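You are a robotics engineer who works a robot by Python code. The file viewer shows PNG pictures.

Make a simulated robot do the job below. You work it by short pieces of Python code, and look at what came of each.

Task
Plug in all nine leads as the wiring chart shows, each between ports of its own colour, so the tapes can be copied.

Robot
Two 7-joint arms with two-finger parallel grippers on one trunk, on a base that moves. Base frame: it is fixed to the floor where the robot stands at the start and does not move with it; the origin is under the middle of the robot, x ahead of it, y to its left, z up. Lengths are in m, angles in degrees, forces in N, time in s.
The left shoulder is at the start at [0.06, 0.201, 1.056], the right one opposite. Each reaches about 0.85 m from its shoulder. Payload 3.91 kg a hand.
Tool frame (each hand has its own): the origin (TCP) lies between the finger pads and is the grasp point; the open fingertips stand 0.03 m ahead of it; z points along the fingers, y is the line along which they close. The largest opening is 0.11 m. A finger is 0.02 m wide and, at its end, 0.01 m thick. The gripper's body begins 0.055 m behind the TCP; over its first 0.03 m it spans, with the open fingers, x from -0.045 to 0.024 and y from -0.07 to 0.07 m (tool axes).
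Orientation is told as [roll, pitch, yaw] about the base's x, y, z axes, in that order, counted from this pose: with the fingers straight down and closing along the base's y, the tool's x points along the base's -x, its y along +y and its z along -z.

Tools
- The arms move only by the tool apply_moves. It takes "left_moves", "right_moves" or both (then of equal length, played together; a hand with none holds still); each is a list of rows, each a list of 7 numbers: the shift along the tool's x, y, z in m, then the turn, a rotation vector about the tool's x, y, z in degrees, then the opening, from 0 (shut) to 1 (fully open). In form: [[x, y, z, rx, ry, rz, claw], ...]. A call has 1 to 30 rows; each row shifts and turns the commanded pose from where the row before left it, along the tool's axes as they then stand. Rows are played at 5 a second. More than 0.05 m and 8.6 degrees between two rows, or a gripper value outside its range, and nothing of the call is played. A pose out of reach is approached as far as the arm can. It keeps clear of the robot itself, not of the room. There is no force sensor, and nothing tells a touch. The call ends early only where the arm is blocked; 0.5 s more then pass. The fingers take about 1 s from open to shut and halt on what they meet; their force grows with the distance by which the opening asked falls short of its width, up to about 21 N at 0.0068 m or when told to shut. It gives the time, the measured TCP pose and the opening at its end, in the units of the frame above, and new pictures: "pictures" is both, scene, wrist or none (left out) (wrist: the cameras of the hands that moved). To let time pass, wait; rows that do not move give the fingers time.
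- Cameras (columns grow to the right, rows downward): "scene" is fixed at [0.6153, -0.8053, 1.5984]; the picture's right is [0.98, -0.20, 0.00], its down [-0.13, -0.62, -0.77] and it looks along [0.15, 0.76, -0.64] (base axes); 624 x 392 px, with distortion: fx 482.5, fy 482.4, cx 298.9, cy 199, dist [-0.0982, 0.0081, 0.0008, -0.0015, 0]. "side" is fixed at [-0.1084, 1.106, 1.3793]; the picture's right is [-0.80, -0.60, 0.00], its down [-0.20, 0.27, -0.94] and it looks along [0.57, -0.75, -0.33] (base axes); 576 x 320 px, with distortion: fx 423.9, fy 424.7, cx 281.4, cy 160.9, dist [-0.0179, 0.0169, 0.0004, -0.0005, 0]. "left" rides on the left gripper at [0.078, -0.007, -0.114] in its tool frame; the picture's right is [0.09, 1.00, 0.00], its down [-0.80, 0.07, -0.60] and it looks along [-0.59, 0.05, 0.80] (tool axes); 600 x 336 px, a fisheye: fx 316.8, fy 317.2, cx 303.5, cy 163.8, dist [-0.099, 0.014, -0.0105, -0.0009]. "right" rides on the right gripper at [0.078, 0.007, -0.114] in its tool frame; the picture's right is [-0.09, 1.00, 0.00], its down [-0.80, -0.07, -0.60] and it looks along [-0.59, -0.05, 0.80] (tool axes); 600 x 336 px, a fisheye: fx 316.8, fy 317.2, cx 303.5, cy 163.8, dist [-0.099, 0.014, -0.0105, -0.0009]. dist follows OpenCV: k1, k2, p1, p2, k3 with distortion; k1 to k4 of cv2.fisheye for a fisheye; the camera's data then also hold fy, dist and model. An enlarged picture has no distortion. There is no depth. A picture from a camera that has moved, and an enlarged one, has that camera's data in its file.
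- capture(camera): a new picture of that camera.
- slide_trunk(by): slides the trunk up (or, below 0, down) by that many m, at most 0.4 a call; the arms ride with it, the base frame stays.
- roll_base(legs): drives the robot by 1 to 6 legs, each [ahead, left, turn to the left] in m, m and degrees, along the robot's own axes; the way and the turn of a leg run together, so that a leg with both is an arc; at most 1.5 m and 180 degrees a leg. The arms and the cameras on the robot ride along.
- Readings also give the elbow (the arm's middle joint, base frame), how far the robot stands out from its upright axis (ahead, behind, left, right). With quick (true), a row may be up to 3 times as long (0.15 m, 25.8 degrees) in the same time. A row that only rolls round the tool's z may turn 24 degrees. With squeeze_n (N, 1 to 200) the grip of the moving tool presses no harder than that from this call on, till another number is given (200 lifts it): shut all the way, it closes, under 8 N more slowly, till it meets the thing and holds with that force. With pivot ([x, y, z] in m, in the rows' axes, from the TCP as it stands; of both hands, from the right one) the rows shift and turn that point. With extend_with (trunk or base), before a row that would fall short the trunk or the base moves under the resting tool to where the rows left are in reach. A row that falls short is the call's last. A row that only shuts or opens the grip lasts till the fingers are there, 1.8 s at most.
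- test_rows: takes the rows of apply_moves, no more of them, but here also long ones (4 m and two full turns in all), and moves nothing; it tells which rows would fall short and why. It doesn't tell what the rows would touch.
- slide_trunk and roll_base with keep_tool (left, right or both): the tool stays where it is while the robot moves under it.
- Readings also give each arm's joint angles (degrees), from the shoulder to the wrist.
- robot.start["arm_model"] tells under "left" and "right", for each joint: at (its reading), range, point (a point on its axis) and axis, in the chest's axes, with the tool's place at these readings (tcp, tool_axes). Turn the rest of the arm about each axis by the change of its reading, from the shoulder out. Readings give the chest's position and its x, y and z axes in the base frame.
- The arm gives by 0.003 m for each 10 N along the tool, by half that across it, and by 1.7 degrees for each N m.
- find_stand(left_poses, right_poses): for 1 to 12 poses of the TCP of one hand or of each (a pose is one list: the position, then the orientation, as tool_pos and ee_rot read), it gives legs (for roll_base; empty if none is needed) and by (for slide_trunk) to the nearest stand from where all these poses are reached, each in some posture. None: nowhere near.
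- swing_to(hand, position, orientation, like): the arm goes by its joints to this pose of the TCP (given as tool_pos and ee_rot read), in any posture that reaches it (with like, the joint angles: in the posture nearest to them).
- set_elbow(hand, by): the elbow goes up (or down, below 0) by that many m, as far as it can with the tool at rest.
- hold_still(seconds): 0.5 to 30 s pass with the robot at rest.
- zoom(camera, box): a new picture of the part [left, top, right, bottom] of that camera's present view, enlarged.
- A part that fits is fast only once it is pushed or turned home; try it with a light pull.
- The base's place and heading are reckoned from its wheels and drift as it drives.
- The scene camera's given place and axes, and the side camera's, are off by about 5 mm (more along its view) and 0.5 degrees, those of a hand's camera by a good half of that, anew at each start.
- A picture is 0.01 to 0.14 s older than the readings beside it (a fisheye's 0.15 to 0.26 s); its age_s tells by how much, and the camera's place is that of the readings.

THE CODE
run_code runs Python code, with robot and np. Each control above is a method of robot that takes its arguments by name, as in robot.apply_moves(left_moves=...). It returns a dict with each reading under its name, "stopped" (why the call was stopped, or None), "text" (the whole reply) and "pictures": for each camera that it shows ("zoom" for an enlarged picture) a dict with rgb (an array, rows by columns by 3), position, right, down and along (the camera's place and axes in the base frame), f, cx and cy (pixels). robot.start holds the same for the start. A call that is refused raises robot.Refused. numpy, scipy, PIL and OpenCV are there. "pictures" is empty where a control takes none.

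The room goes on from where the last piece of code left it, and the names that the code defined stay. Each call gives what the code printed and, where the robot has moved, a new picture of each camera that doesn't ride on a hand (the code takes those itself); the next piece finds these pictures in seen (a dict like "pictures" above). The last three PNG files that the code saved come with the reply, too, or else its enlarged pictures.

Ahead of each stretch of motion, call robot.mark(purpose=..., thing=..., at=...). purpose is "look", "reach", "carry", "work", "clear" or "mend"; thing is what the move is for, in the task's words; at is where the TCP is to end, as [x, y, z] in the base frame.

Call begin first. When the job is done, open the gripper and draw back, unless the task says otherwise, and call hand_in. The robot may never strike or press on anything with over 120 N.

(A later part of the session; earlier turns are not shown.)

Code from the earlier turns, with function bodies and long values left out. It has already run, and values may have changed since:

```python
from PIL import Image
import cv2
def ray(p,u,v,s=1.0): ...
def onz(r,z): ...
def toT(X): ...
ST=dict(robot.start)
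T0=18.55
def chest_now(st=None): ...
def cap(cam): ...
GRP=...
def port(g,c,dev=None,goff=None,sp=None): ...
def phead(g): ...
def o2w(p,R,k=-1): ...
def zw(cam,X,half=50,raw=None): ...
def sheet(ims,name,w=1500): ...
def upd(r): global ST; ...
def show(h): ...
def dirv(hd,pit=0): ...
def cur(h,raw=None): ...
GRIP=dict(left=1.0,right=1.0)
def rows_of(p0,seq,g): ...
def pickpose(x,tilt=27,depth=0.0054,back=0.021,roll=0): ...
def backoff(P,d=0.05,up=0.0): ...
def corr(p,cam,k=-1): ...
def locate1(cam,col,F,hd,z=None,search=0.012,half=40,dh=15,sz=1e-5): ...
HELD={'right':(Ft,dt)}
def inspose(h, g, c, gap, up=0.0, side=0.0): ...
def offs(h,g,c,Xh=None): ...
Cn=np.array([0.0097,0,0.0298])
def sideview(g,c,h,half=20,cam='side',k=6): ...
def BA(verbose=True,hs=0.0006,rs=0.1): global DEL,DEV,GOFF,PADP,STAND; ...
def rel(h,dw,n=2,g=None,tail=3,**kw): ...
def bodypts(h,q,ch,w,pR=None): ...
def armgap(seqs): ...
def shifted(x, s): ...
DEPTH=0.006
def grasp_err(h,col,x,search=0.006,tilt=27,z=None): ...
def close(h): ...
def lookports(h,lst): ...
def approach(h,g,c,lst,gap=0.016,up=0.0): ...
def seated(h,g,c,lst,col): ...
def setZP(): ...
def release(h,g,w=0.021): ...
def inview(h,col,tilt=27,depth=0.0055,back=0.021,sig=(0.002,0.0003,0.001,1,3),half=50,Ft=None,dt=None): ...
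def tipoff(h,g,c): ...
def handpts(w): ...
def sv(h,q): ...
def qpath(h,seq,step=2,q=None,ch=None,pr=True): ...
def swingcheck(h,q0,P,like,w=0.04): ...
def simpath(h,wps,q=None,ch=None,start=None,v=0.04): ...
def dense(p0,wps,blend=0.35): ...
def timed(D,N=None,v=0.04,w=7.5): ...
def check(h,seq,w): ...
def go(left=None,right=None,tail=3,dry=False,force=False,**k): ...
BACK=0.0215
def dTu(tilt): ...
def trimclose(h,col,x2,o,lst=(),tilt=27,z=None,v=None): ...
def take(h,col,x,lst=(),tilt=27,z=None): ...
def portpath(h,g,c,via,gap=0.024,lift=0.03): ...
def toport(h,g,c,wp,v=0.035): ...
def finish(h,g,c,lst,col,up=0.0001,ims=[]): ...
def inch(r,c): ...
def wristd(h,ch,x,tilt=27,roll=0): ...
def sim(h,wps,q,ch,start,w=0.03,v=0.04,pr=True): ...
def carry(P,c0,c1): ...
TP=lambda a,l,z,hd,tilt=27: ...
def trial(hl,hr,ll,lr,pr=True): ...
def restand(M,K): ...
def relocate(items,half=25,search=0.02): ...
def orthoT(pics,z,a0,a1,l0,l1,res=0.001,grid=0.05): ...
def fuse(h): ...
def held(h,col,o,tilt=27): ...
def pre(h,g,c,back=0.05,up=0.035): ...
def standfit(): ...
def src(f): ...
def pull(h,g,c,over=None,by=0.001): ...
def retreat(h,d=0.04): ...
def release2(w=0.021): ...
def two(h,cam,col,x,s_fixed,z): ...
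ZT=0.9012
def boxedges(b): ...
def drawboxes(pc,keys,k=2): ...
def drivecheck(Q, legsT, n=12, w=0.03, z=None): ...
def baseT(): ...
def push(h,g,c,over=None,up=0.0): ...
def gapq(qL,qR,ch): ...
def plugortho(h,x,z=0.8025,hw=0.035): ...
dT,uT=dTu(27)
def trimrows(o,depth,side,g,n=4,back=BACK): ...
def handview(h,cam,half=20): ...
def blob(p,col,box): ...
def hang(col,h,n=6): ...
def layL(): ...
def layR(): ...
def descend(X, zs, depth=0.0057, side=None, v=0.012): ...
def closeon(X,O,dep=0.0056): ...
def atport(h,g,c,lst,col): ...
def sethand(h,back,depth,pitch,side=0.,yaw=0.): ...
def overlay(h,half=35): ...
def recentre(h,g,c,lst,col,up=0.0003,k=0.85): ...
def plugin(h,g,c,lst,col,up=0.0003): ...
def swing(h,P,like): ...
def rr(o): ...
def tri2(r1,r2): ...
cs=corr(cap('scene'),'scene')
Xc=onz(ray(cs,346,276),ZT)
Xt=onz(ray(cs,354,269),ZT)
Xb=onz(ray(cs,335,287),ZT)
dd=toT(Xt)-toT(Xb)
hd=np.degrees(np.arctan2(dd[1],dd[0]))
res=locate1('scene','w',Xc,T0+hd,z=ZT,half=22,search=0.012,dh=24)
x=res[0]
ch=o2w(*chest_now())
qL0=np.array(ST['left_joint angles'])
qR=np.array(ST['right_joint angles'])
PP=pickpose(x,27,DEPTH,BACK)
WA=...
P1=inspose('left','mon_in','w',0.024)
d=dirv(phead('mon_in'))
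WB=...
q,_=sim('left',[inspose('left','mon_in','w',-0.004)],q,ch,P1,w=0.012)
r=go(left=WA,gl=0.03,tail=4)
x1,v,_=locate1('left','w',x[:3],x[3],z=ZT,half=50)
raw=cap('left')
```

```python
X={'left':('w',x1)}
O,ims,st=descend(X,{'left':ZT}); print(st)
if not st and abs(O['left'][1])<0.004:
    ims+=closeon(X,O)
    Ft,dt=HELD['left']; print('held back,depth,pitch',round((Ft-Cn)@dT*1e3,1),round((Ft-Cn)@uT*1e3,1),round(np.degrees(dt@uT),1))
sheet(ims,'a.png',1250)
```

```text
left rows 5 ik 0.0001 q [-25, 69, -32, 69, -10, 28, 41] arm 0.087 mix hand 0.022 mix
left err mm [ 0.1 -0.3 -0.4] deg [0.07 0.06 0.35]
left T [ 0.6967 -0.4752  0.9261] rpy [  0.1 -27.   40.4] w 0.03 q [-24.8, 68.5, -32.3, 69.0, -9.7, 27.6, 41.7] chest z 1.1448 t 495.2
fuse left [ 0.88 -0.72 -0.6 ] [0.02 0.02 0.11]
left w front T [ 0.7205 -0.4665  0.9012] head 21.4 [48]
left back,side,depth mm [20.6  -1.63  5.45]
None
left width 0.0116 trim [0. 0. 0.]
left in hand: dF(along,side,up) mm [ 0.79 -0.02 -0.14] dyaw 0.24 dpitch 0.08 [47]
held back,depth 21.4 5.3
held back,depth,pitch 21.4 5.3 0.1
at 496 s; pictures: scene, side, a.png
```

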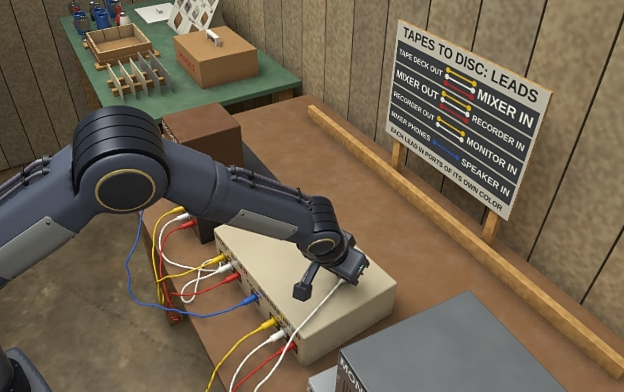

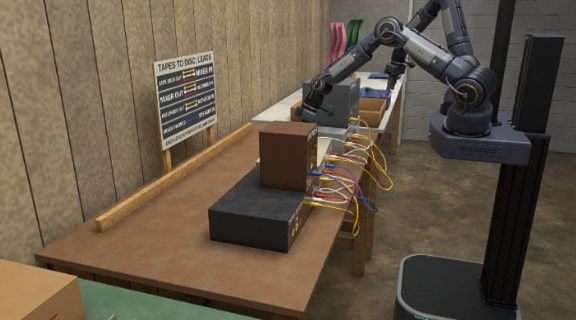

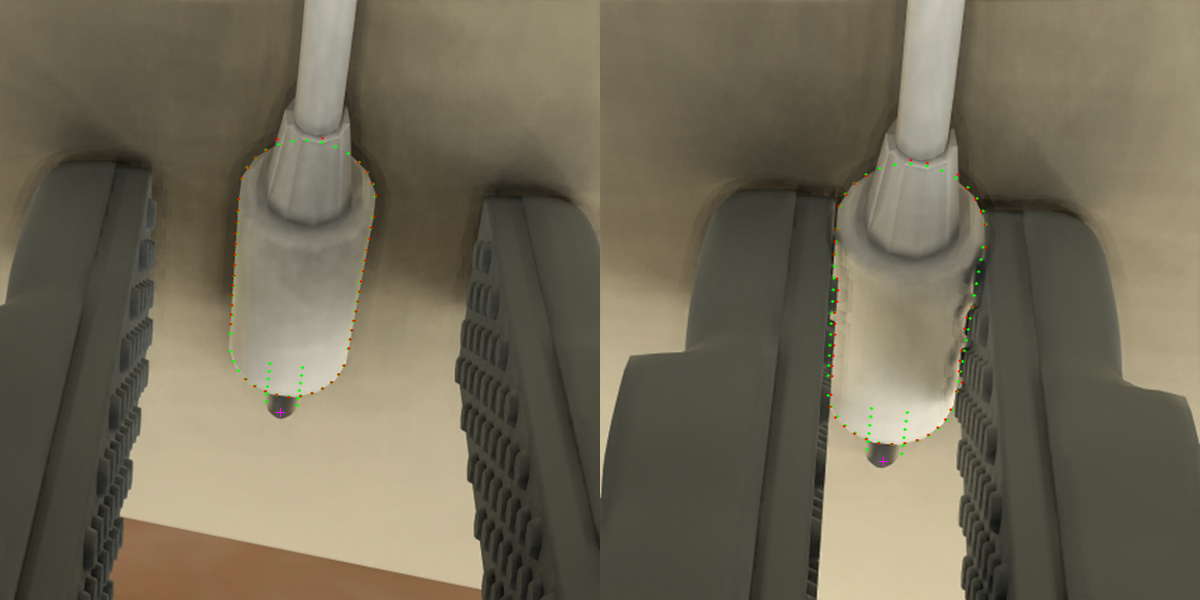

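```python
wp=portpath('left','mon_in','w',[TP(0.575,-0.53,1.015,14,27),TP(0.44,-0.655,1.03,2,27),TP(0.425,-0.748,1.005,-3,27)],lift=0.035)
r=toport('left','mon_in','w',wp); print(r['stopped'])
LM=[('rec_out','r'),('rec_in','r'),('rec_in','y'),('mix_out','r'),('mix_ph','b')]
ims=atport('left','mon_in','w',LM,'w')
sheet(ims+[overlay('left')],'a.png',1500)
```

```text
left rows 17 ik 0.0 q [-67, 66, -31, 93, -11, 21, 56] arm 0.059 mon hand 0.033 mix
left err mm [ 1.2 -0.7 -0.1] deg [-0.14  0.19 -0.29]
left T [ 0.4775 -0.7568  0.9569] rpy [ -0.1 -26.7  14.5] w 0.0116 q [-67.1, 66.3, -30.7, 93.4, -10.1, 21.4, 54.6] chest z 1.1452 t 500.5
None
left mon_in w hole off right,up mm -0.06 0.85 r 2.26 q 1.0
left rec_out [('r', 0.26, 0.5, 11.11, 1.0)]
left rec_in [('r', 0.08, 0.44, 11.08, 0.81)]
left rec_in [('y', -0.05, 0.43, 11.11, 0.76)]
left mix_out [('r', -0.02, 0.39, 11.1, 0.75)]
left mix_ph [('b', -0.18, 0.27, 11.12, 0.71)]
refine left [ 0.15 -0.17 -1.05] [ 0.08 -0.04  0.03] res 0.09
left in hand: dF(along,side,up) mm [ 0.13 -0.06 -0.01] dyaw 0.29 dpitch 0.86 [21]
held back,depth,pitch 21.5 5.3 0.9
left tip to port: along -9.55 left 0.33 up 0.44 | yaw -0.09 pitch 0.67
at 501 s; pictures: scene, side, a.png
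```

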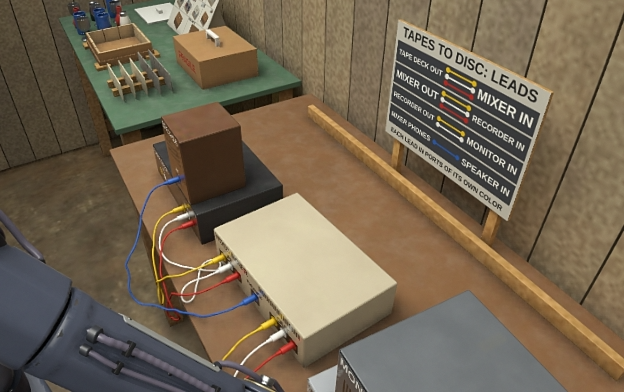

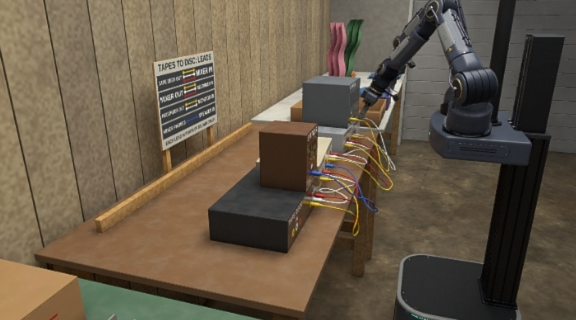

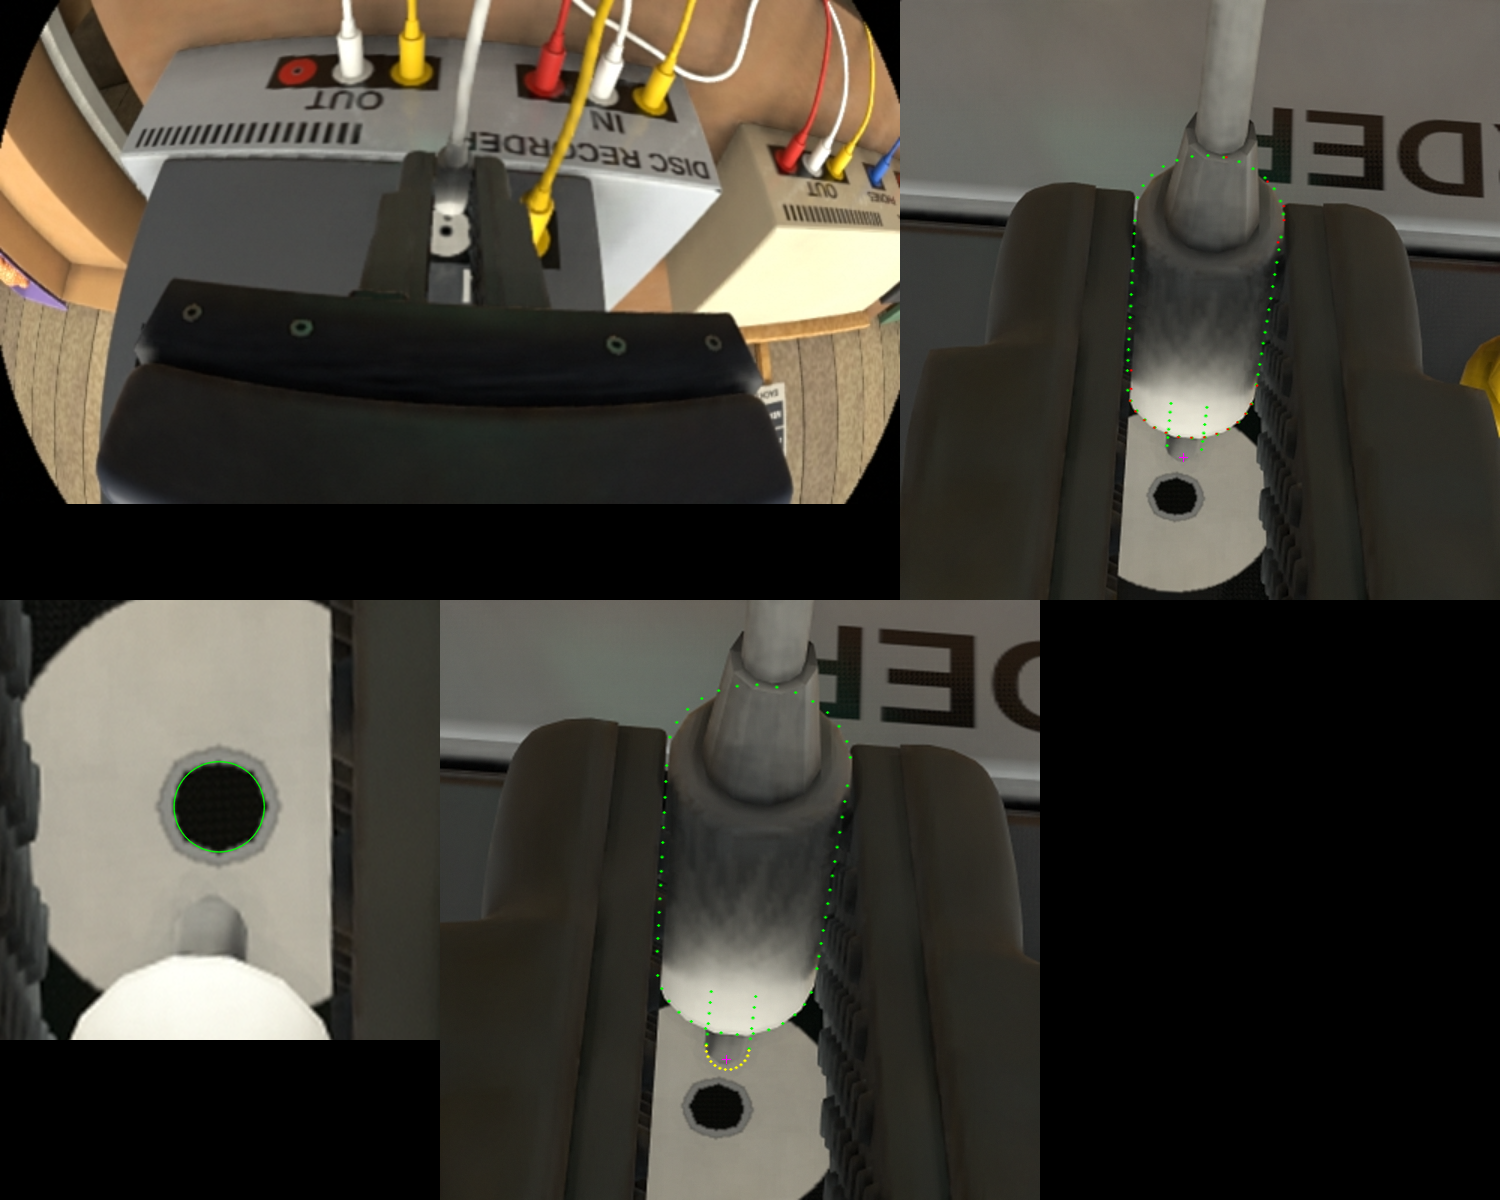

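```python
robot.mark(purpose='work',thing='white lead plug into MONITOR IN',at=inspose('left','mon_in','w',0)[0].round(3).tolist())
ok,ims=plugin('left','mon_in','w',LM,'w',up=0.0003); print(ok)
sheet(ims+[overlay('left')],'a.png',1300)
```

```text
left rows 2 ik 0.0001 q [-65, 66, -30, 92, -10, 23, 53] arm 0.05 mon hand 0.028 mon
left err mm [-1.5 -1.9 -0.6] deg [-0.3   0.09  0.02]
left T [ 0.4815 -0.7573  0.9571] rpy [ -0.3 -25.9  14.6] w 0.0116 q [-65.7, 66.1, -29.8, 92.1, -10.0, 22.5, 53.6] chest z 1.1452 t 502.3
left mon_in w hole off right,up mm -0.24 0.67 r 2.24 q 0.88
left rec_out [('r', -0.65, 1.54, 10.98, 1.0)]
left rec_in [('r', 0.19, 0.96, 11.02, 0.81)]
left rec_in [('y', 0.32, 0.65, 11.05, 0.77)]
left mix_out [('r', 0.14, -0.03, 11.09, 0.74)]
left mix_ph [('b', -0.52, -0.6, 11.13, 0.71)]
refine left [-0.77 -0.16 -0.14] [ 0.08  0.04 -0.15] res 0.1
left tip to port: along -4.53 left 0.12 up 0.45 | yaw -0.05 pitch -0.11
left rec_out [('r', 0.25, -1.7, 11.17, 1.0)]
left rec_in [('r', -0.83, -2.48, 11.19, 0.81)]
left rec_in [('y', -1.67, -2.8, 11.22, 0.77)]
left mix_out [('r', -2.84, -2.75, 11.21, 0.74)]
left mix_ph [('b', -5.08, -3.32, 11.23, 0.69)]
refine left [1.05 0.2  0.38] [ 0.08 -0.03 -0.18] res 0.09
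left in hand: dF(along,side,up) mm [-0.02 -0.04  0.01] dyaw -0.13 dpitch 0.06 [24]
left SEAT 0.06 (home ~ +0.1, short ~ -2) | along -0.25 left 0.25 up 0.21 pitch -0.49
left rec_out [('r', 1.62, -1.26, 11.18, 1.0)]
left rec_in [('r', 0.33, -1.32, 11.16, 0.81)]
left rec_in [('y', -0.32, -1.29, 11.18, 0.77)]
left mix_out [('r', -0.93, -0.91, 11.16, 0.73)]
left mix_ph [('b', -2.07, -1.07, 11.17, 0.73)]
refine left [ 1.03  1.07 -0.56] [ 0.03 -0.02 -0.  ] res 0.07
left in hand: dF(along,side,up) mm [-0.05 -0.04  0.02] dyaw -0.27 dpitch 0.07 [21]
left SEAT 0.19 (home ~ +0.1, short ~ -2) | along 0.07 left 0.28 up 0.07 pitch 0.12
True
at 505 s; pictures: scene, side, a.png
```

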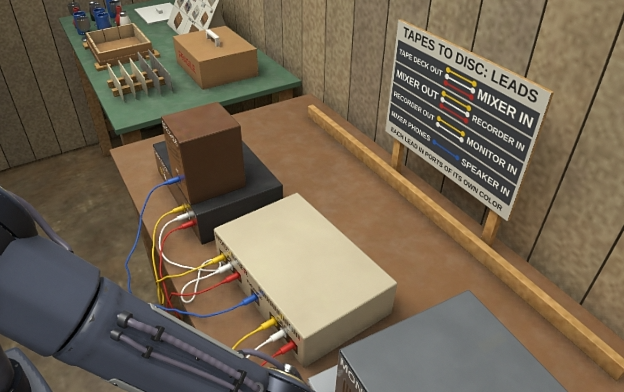

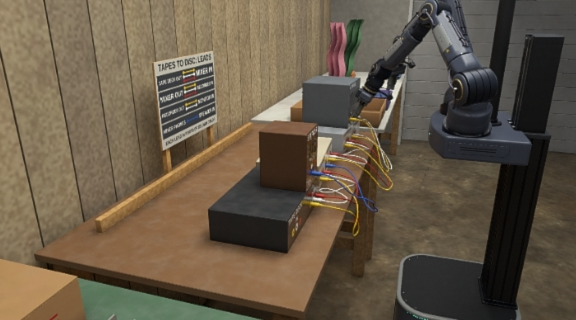

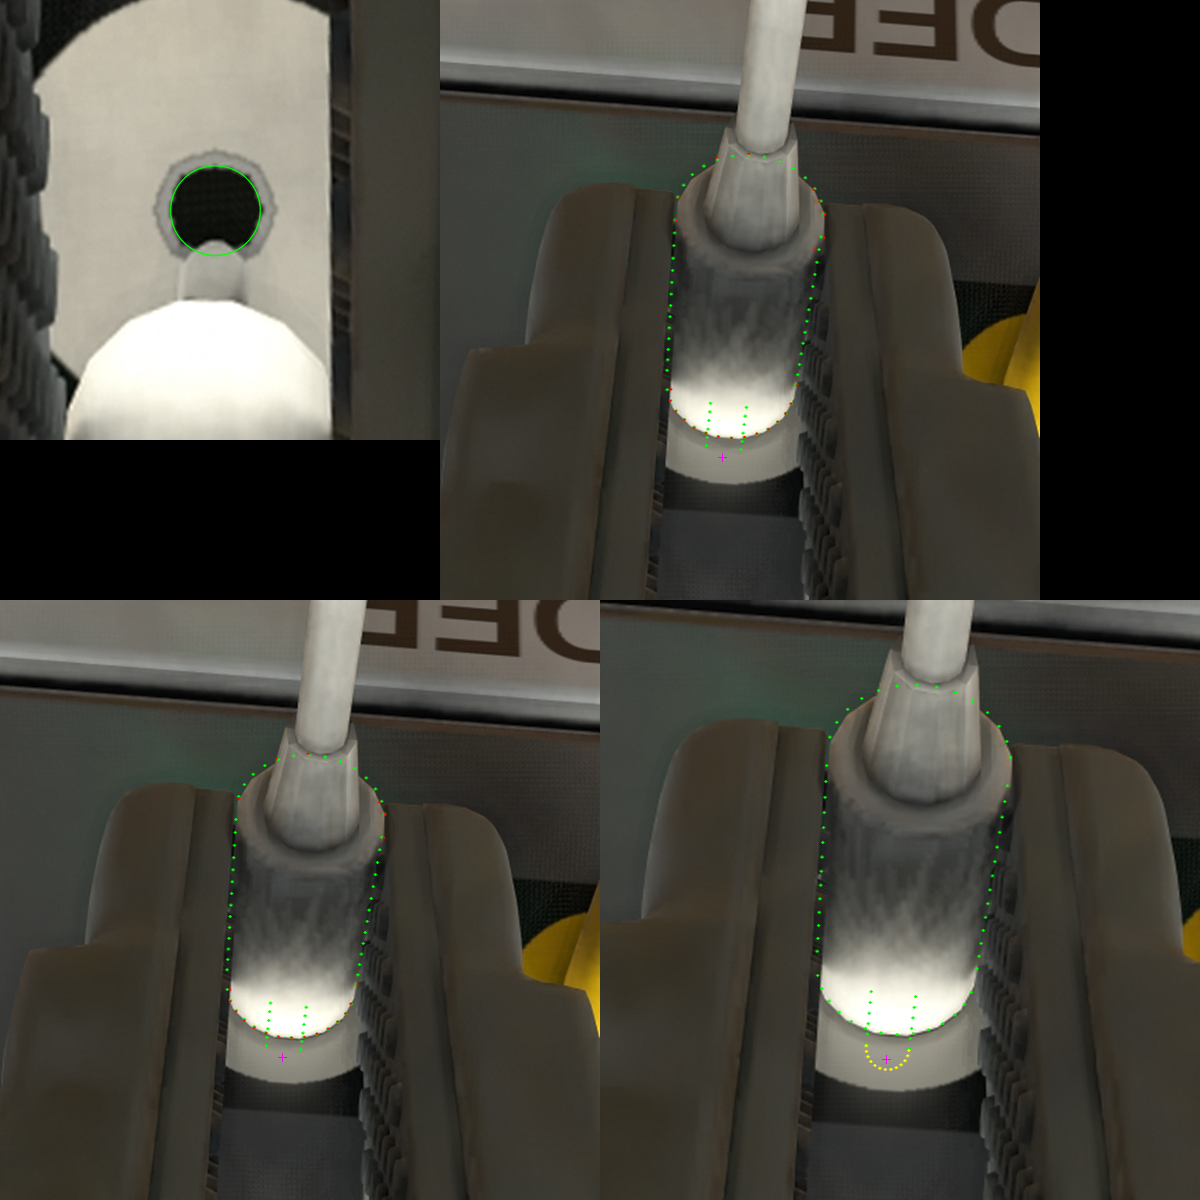

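```python
release('left','mon_in')
ch=o2w(*chest_now()); qL0=np.array(ST['left_joint angles']); qR=np.array(ST['right_joint angles'])
END=TP(0.385,-0.58,1.04,0,27)
WE=[retreat('left',0.05),TP(0.44,-0.725,1.035,-3,27),END]
q,_=sim('left',WE,qL0,ch,cur('left')); print(gapq(q,qR,ch))
S=cur('left'); D=dense(S,WE); N=max(timed(D,None,0.04,7.5),9); seq=timed(D,N,0.04,7.5)
g=[]; k=0
for p_,R_,u in seq:
    if p_[2]>1.01 or k: k+=1
    g.append(min(1.0,0.021/0.11+max(0,k-1)*0.2))
print(np.round(g,2)); rowsL=rows_of(S,seq,np.array(g))+[[0.]*6+[1.0]]*2
rowsR=[[0.]*6+[float(r_[6])] for r_ in rowsL]
print(check('left',seq,np.array(g)))
robot.mark(purpose='clear',thing='white lead plug in MONITOR IN',at=END[0].round(3).tolist())
r=upd(robot.apply_moves(left_moves=rowsL,right_moves=rowsR)); GRIP['left']=GRIP['right']=1.0; print(r['stopped']); show('left'); show('right')
raw=cap('left'); sheet([cv2.resize(raw['rgb'],None,fx=2,fy=2)],'a.png',1200)
```

```text
left width 0.0215
left q [-81, 36, -49, 130, -20, 15, 54] err 0.0 minsv 0.073 endsv 0.073 dq 3.3 N 9 arm 0.037 mon hand 0.016 mon
0.211
[0.19 0.19 0.19 0.39 0.59 0.79 0.99 1.   1.  ]
(array([-81.2497,  36.0397, -49.4909, 130.4217, -19.5904,  15.0845,  53.6446]), np.float64(1.0380097614813043e-05), (np.float64(0.04), 'mon'), (np.float64(0.019), 'mon'))
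None
left T [ 0.3865 -0.5805  1.0372] rpy [ -0.2 -27.2  18.6] w 0.1095 q [-81.3, 37.1, -49.5, 130.5, -18.6, 14.0, 53.3] chest z 1.1446 t 509.0
right T [ 0.3906 -1.1081  1.0298] rpy [  0.2 -12.2 -11.7] w 0.1099 q [3.6, 16.7, -42.4, 107.5, -0.3, 34.0, -13.4] chest z 1.1446 t 509.0
at 509 s; pictures: scene, side, a.png
```

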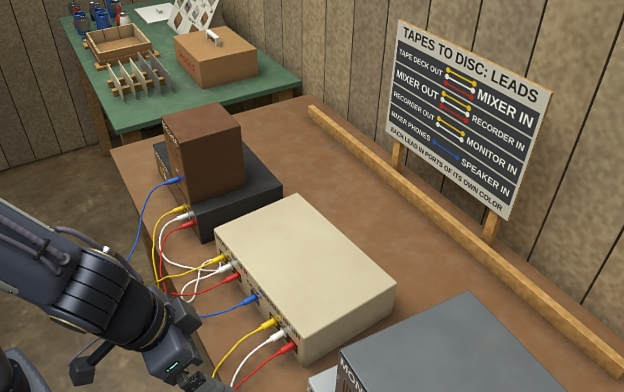

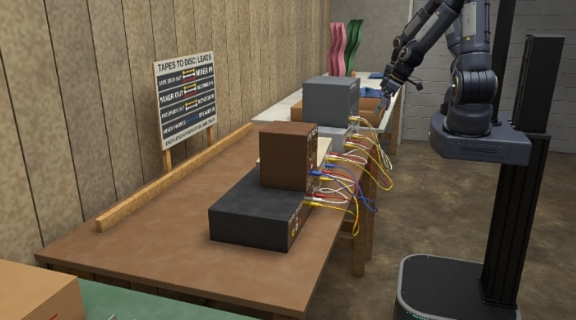

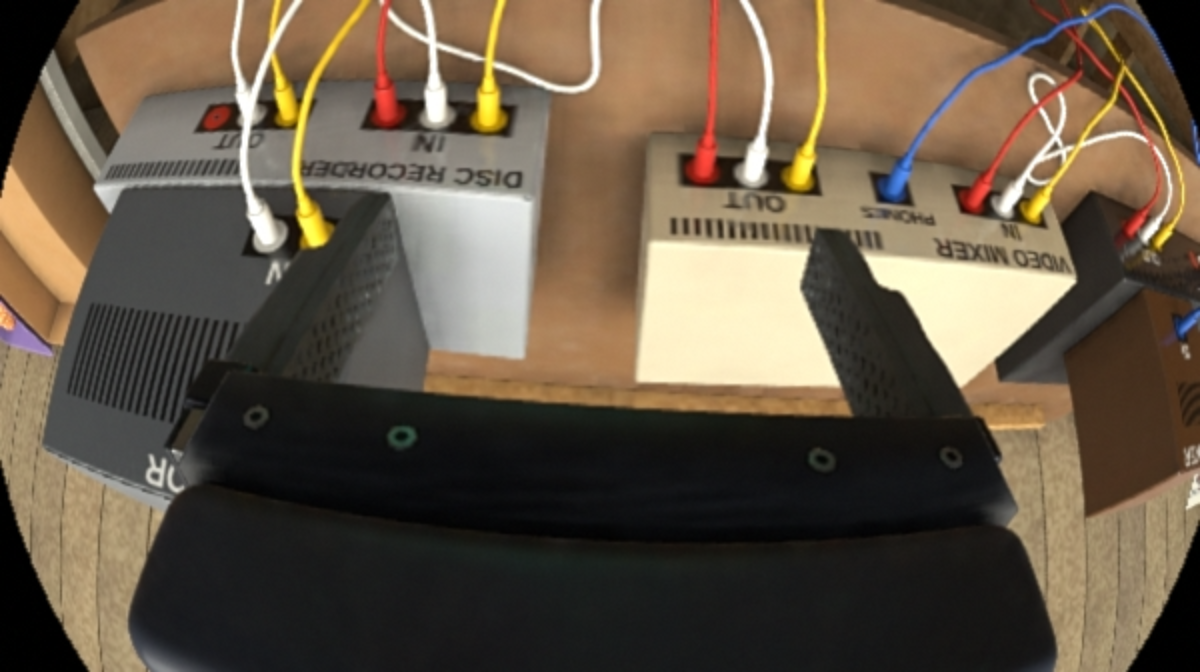

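```python
print({g:GRP[g][2] for g in GRP})
def gc(g): return np.mean([port(g,k) for k in GRP[g][2]],0)-0.015*dirv(phead(g))
names=list(GRP)
A=[]
for g in names:
    if g.startswith(('mix','deck','spk')) and g!='deck_in':
        A.append(zw('scene',gc(g),26)['rgb'])
A.append(robot.zoom(camera='scene',box=[360,10,580,225])['pictures']['zoom']['rgb'])
sheet(A,'a.png',1900)
B=[np.ascontiguousarray(zw('left',gc(g),50)['rgb'][::-1,::-1]) for g in('mix_in','mix_ph','mix_out','rec_in','rec_out','mon_in')]
sheet(B,'b.png',1850)
C=[zw('side',gc(g),24)['rgb'] for g in names if g not in('deck_in',)]
sheet(C,'c.png',1750)
```

```text
{'deck_out': 'ywr', 'deck_in': 'ywr', 'spk_in': 'b', 'mix_in': 'ywr', 'mix_ph': 'b', 'mix_out': 'ywr', 'rec_in': 'ywr', 'rec_out': 'ywr', 'mon_in': 'yw'}
at 509 s; pictures: a.png, b.png, c.png
```

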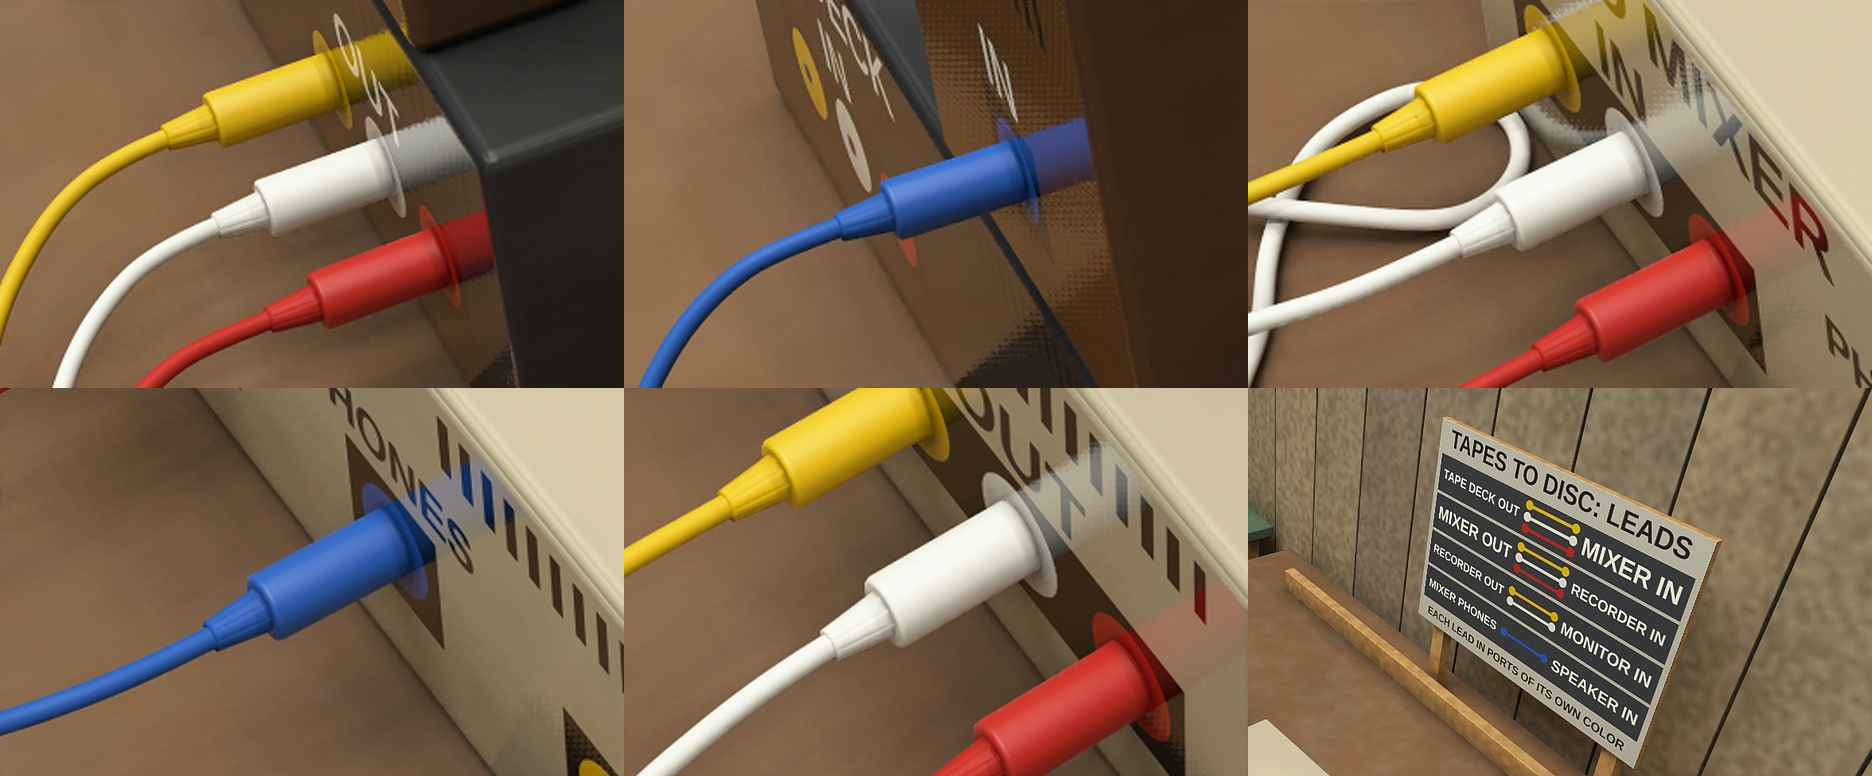

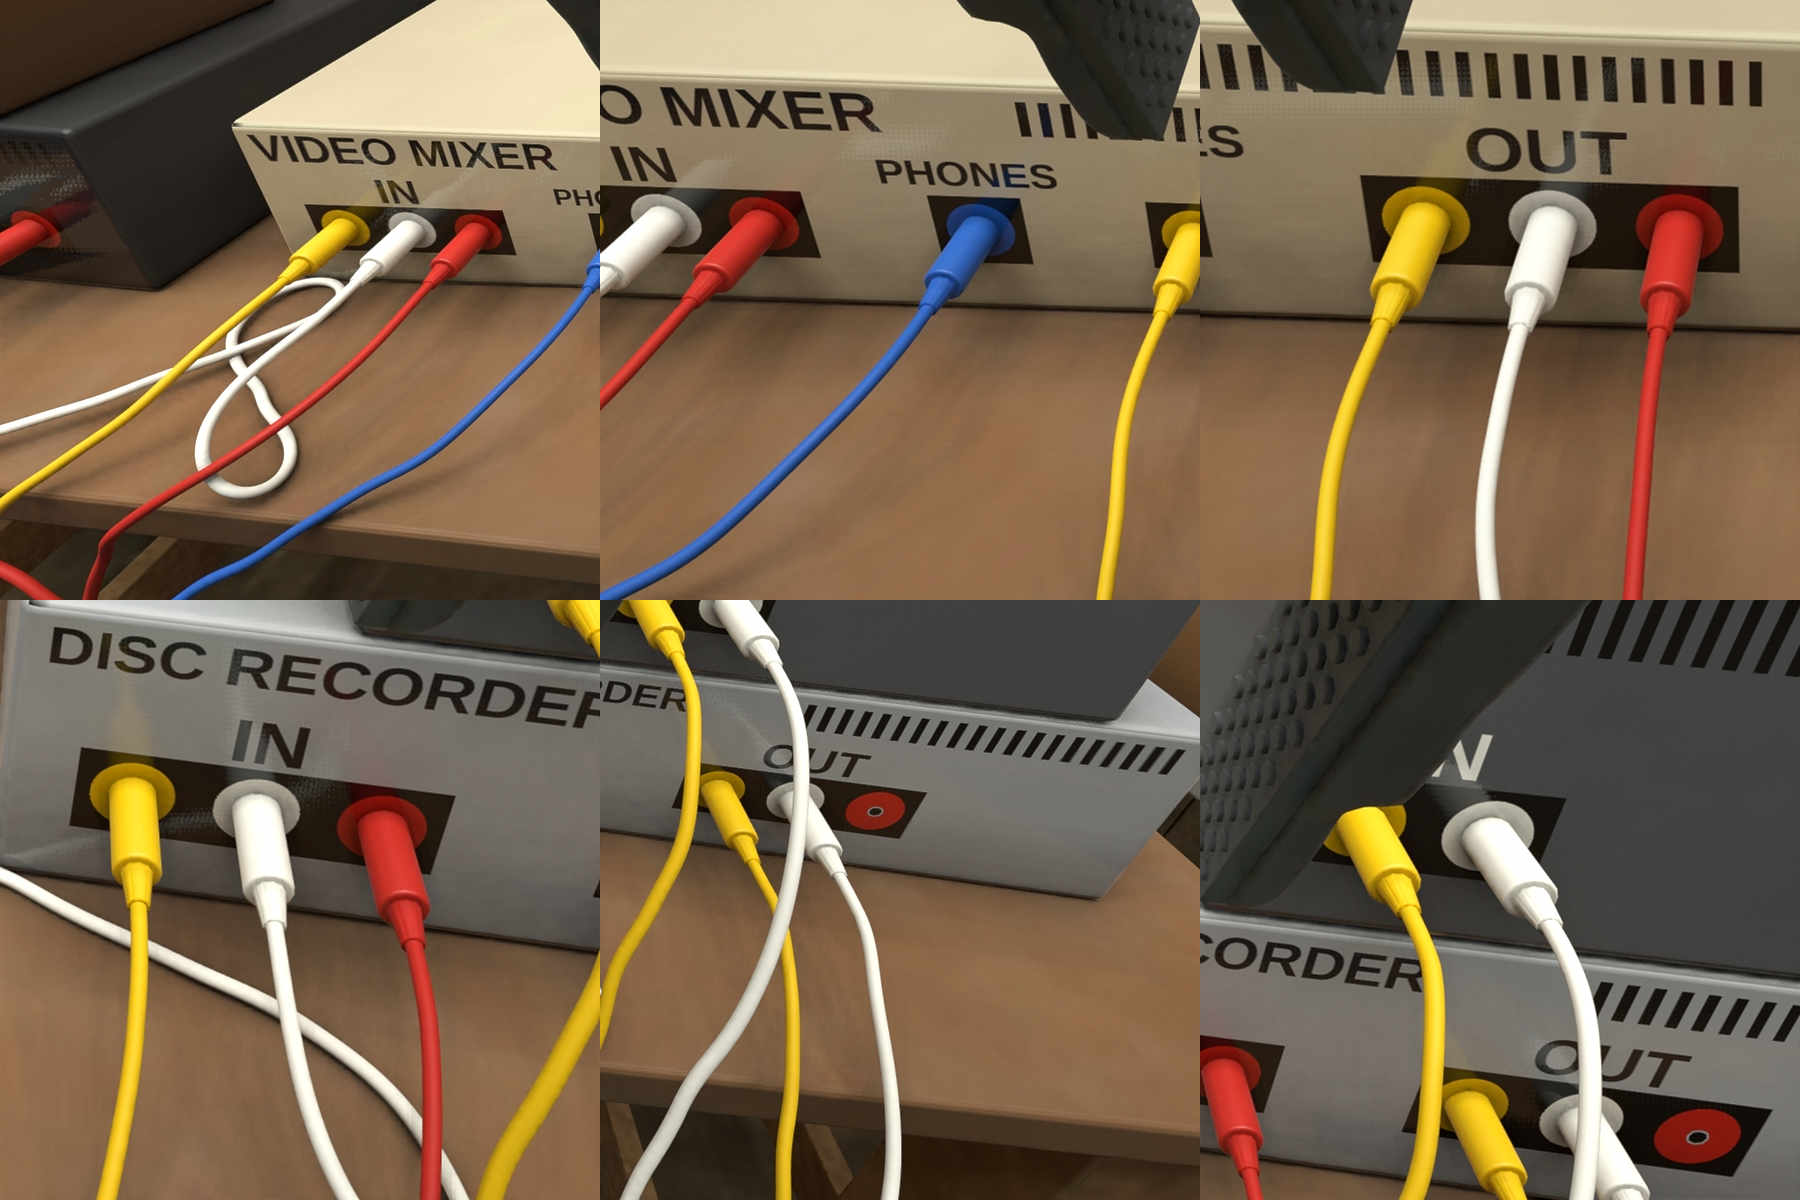

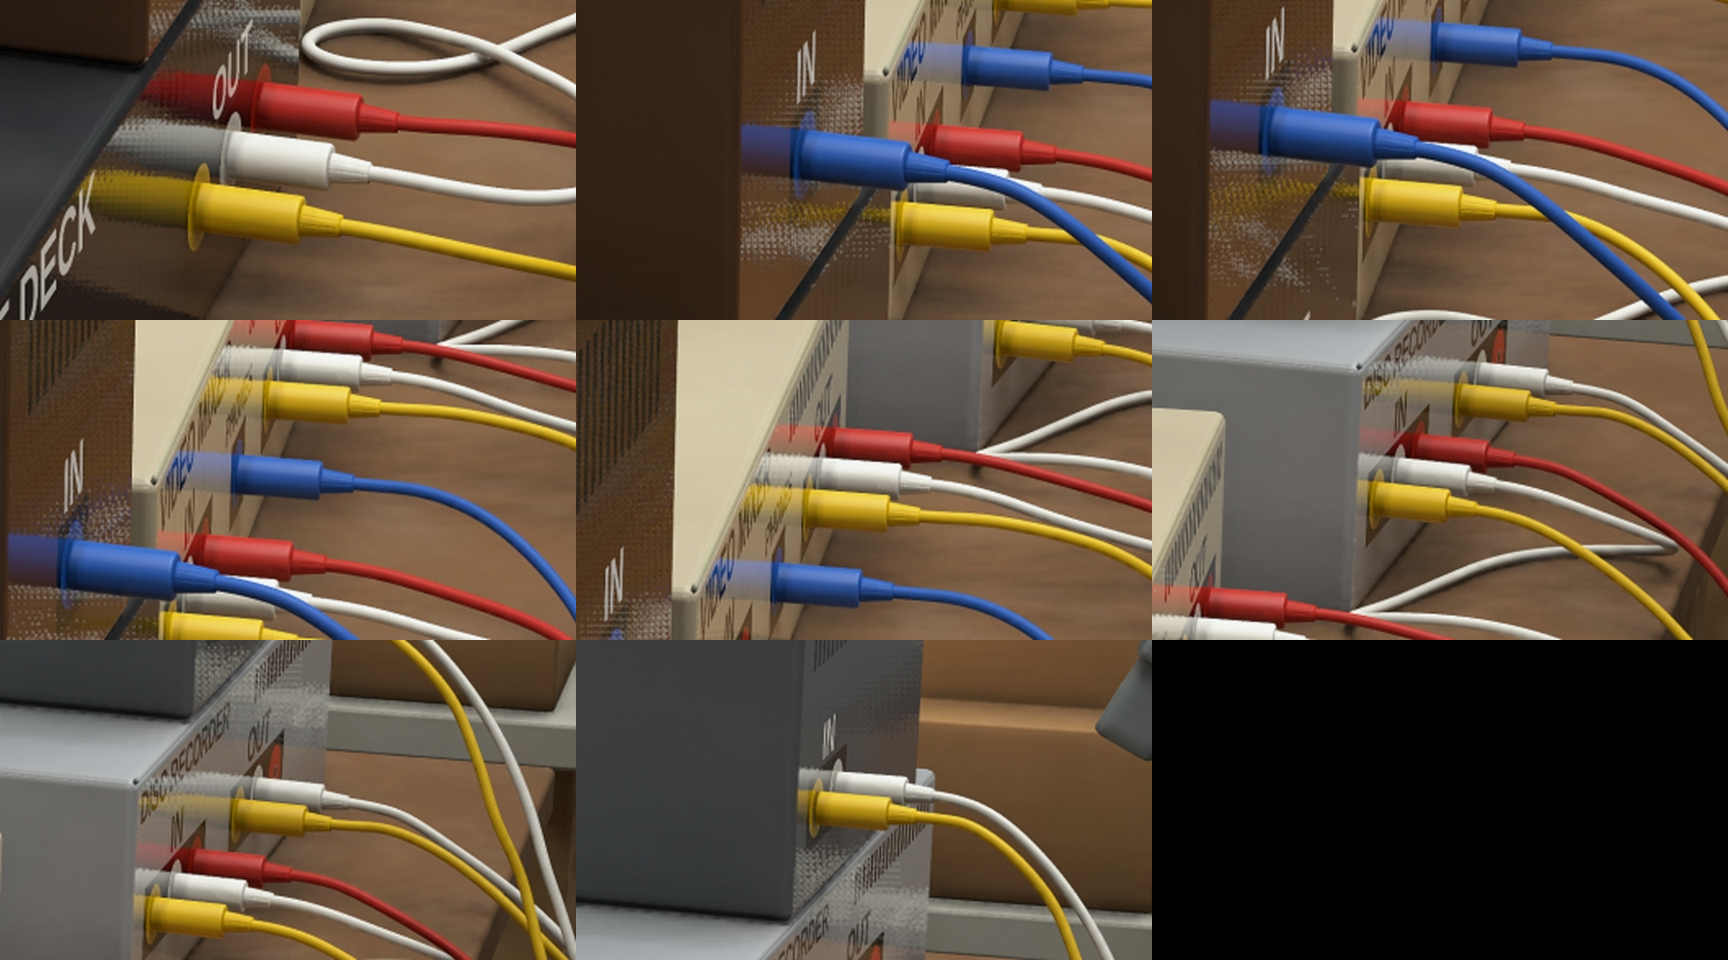

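```python
S0=robot.start['pictures']; out=[]
for c in('scene','side'):
    a=S0[c]['rgb']; b=cap(c)['rgb']; out+=[a,b,cv2.addWeighted(a,0.5,b,0.5,0)]
sheet(out,'a.png',1900)
```

```text
at 509 s; pictures: a.png
```

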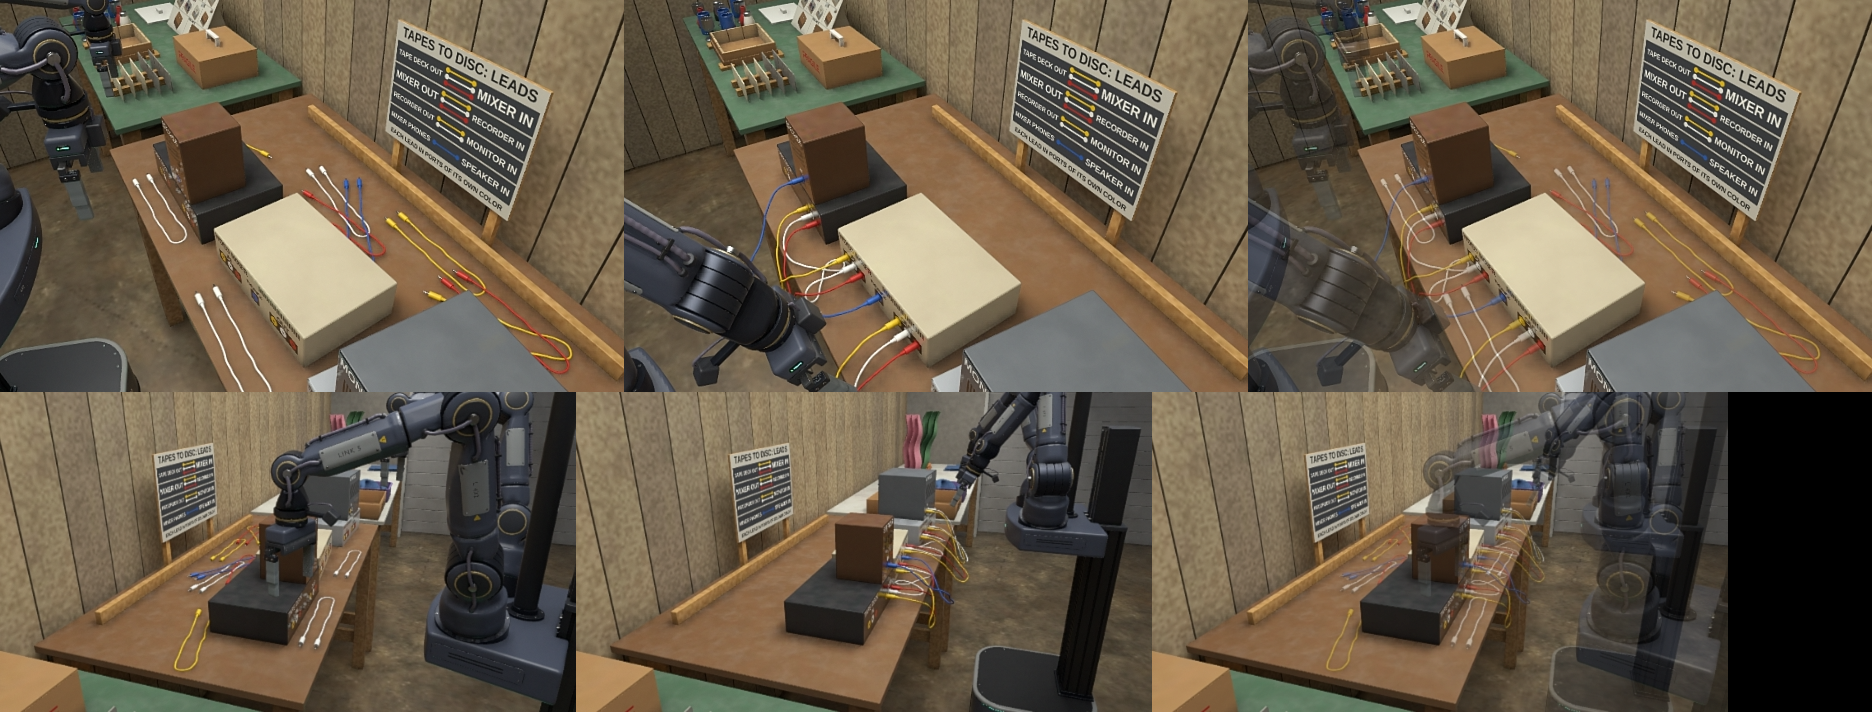

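Request:
hand_in()

```text
Handed in.
```

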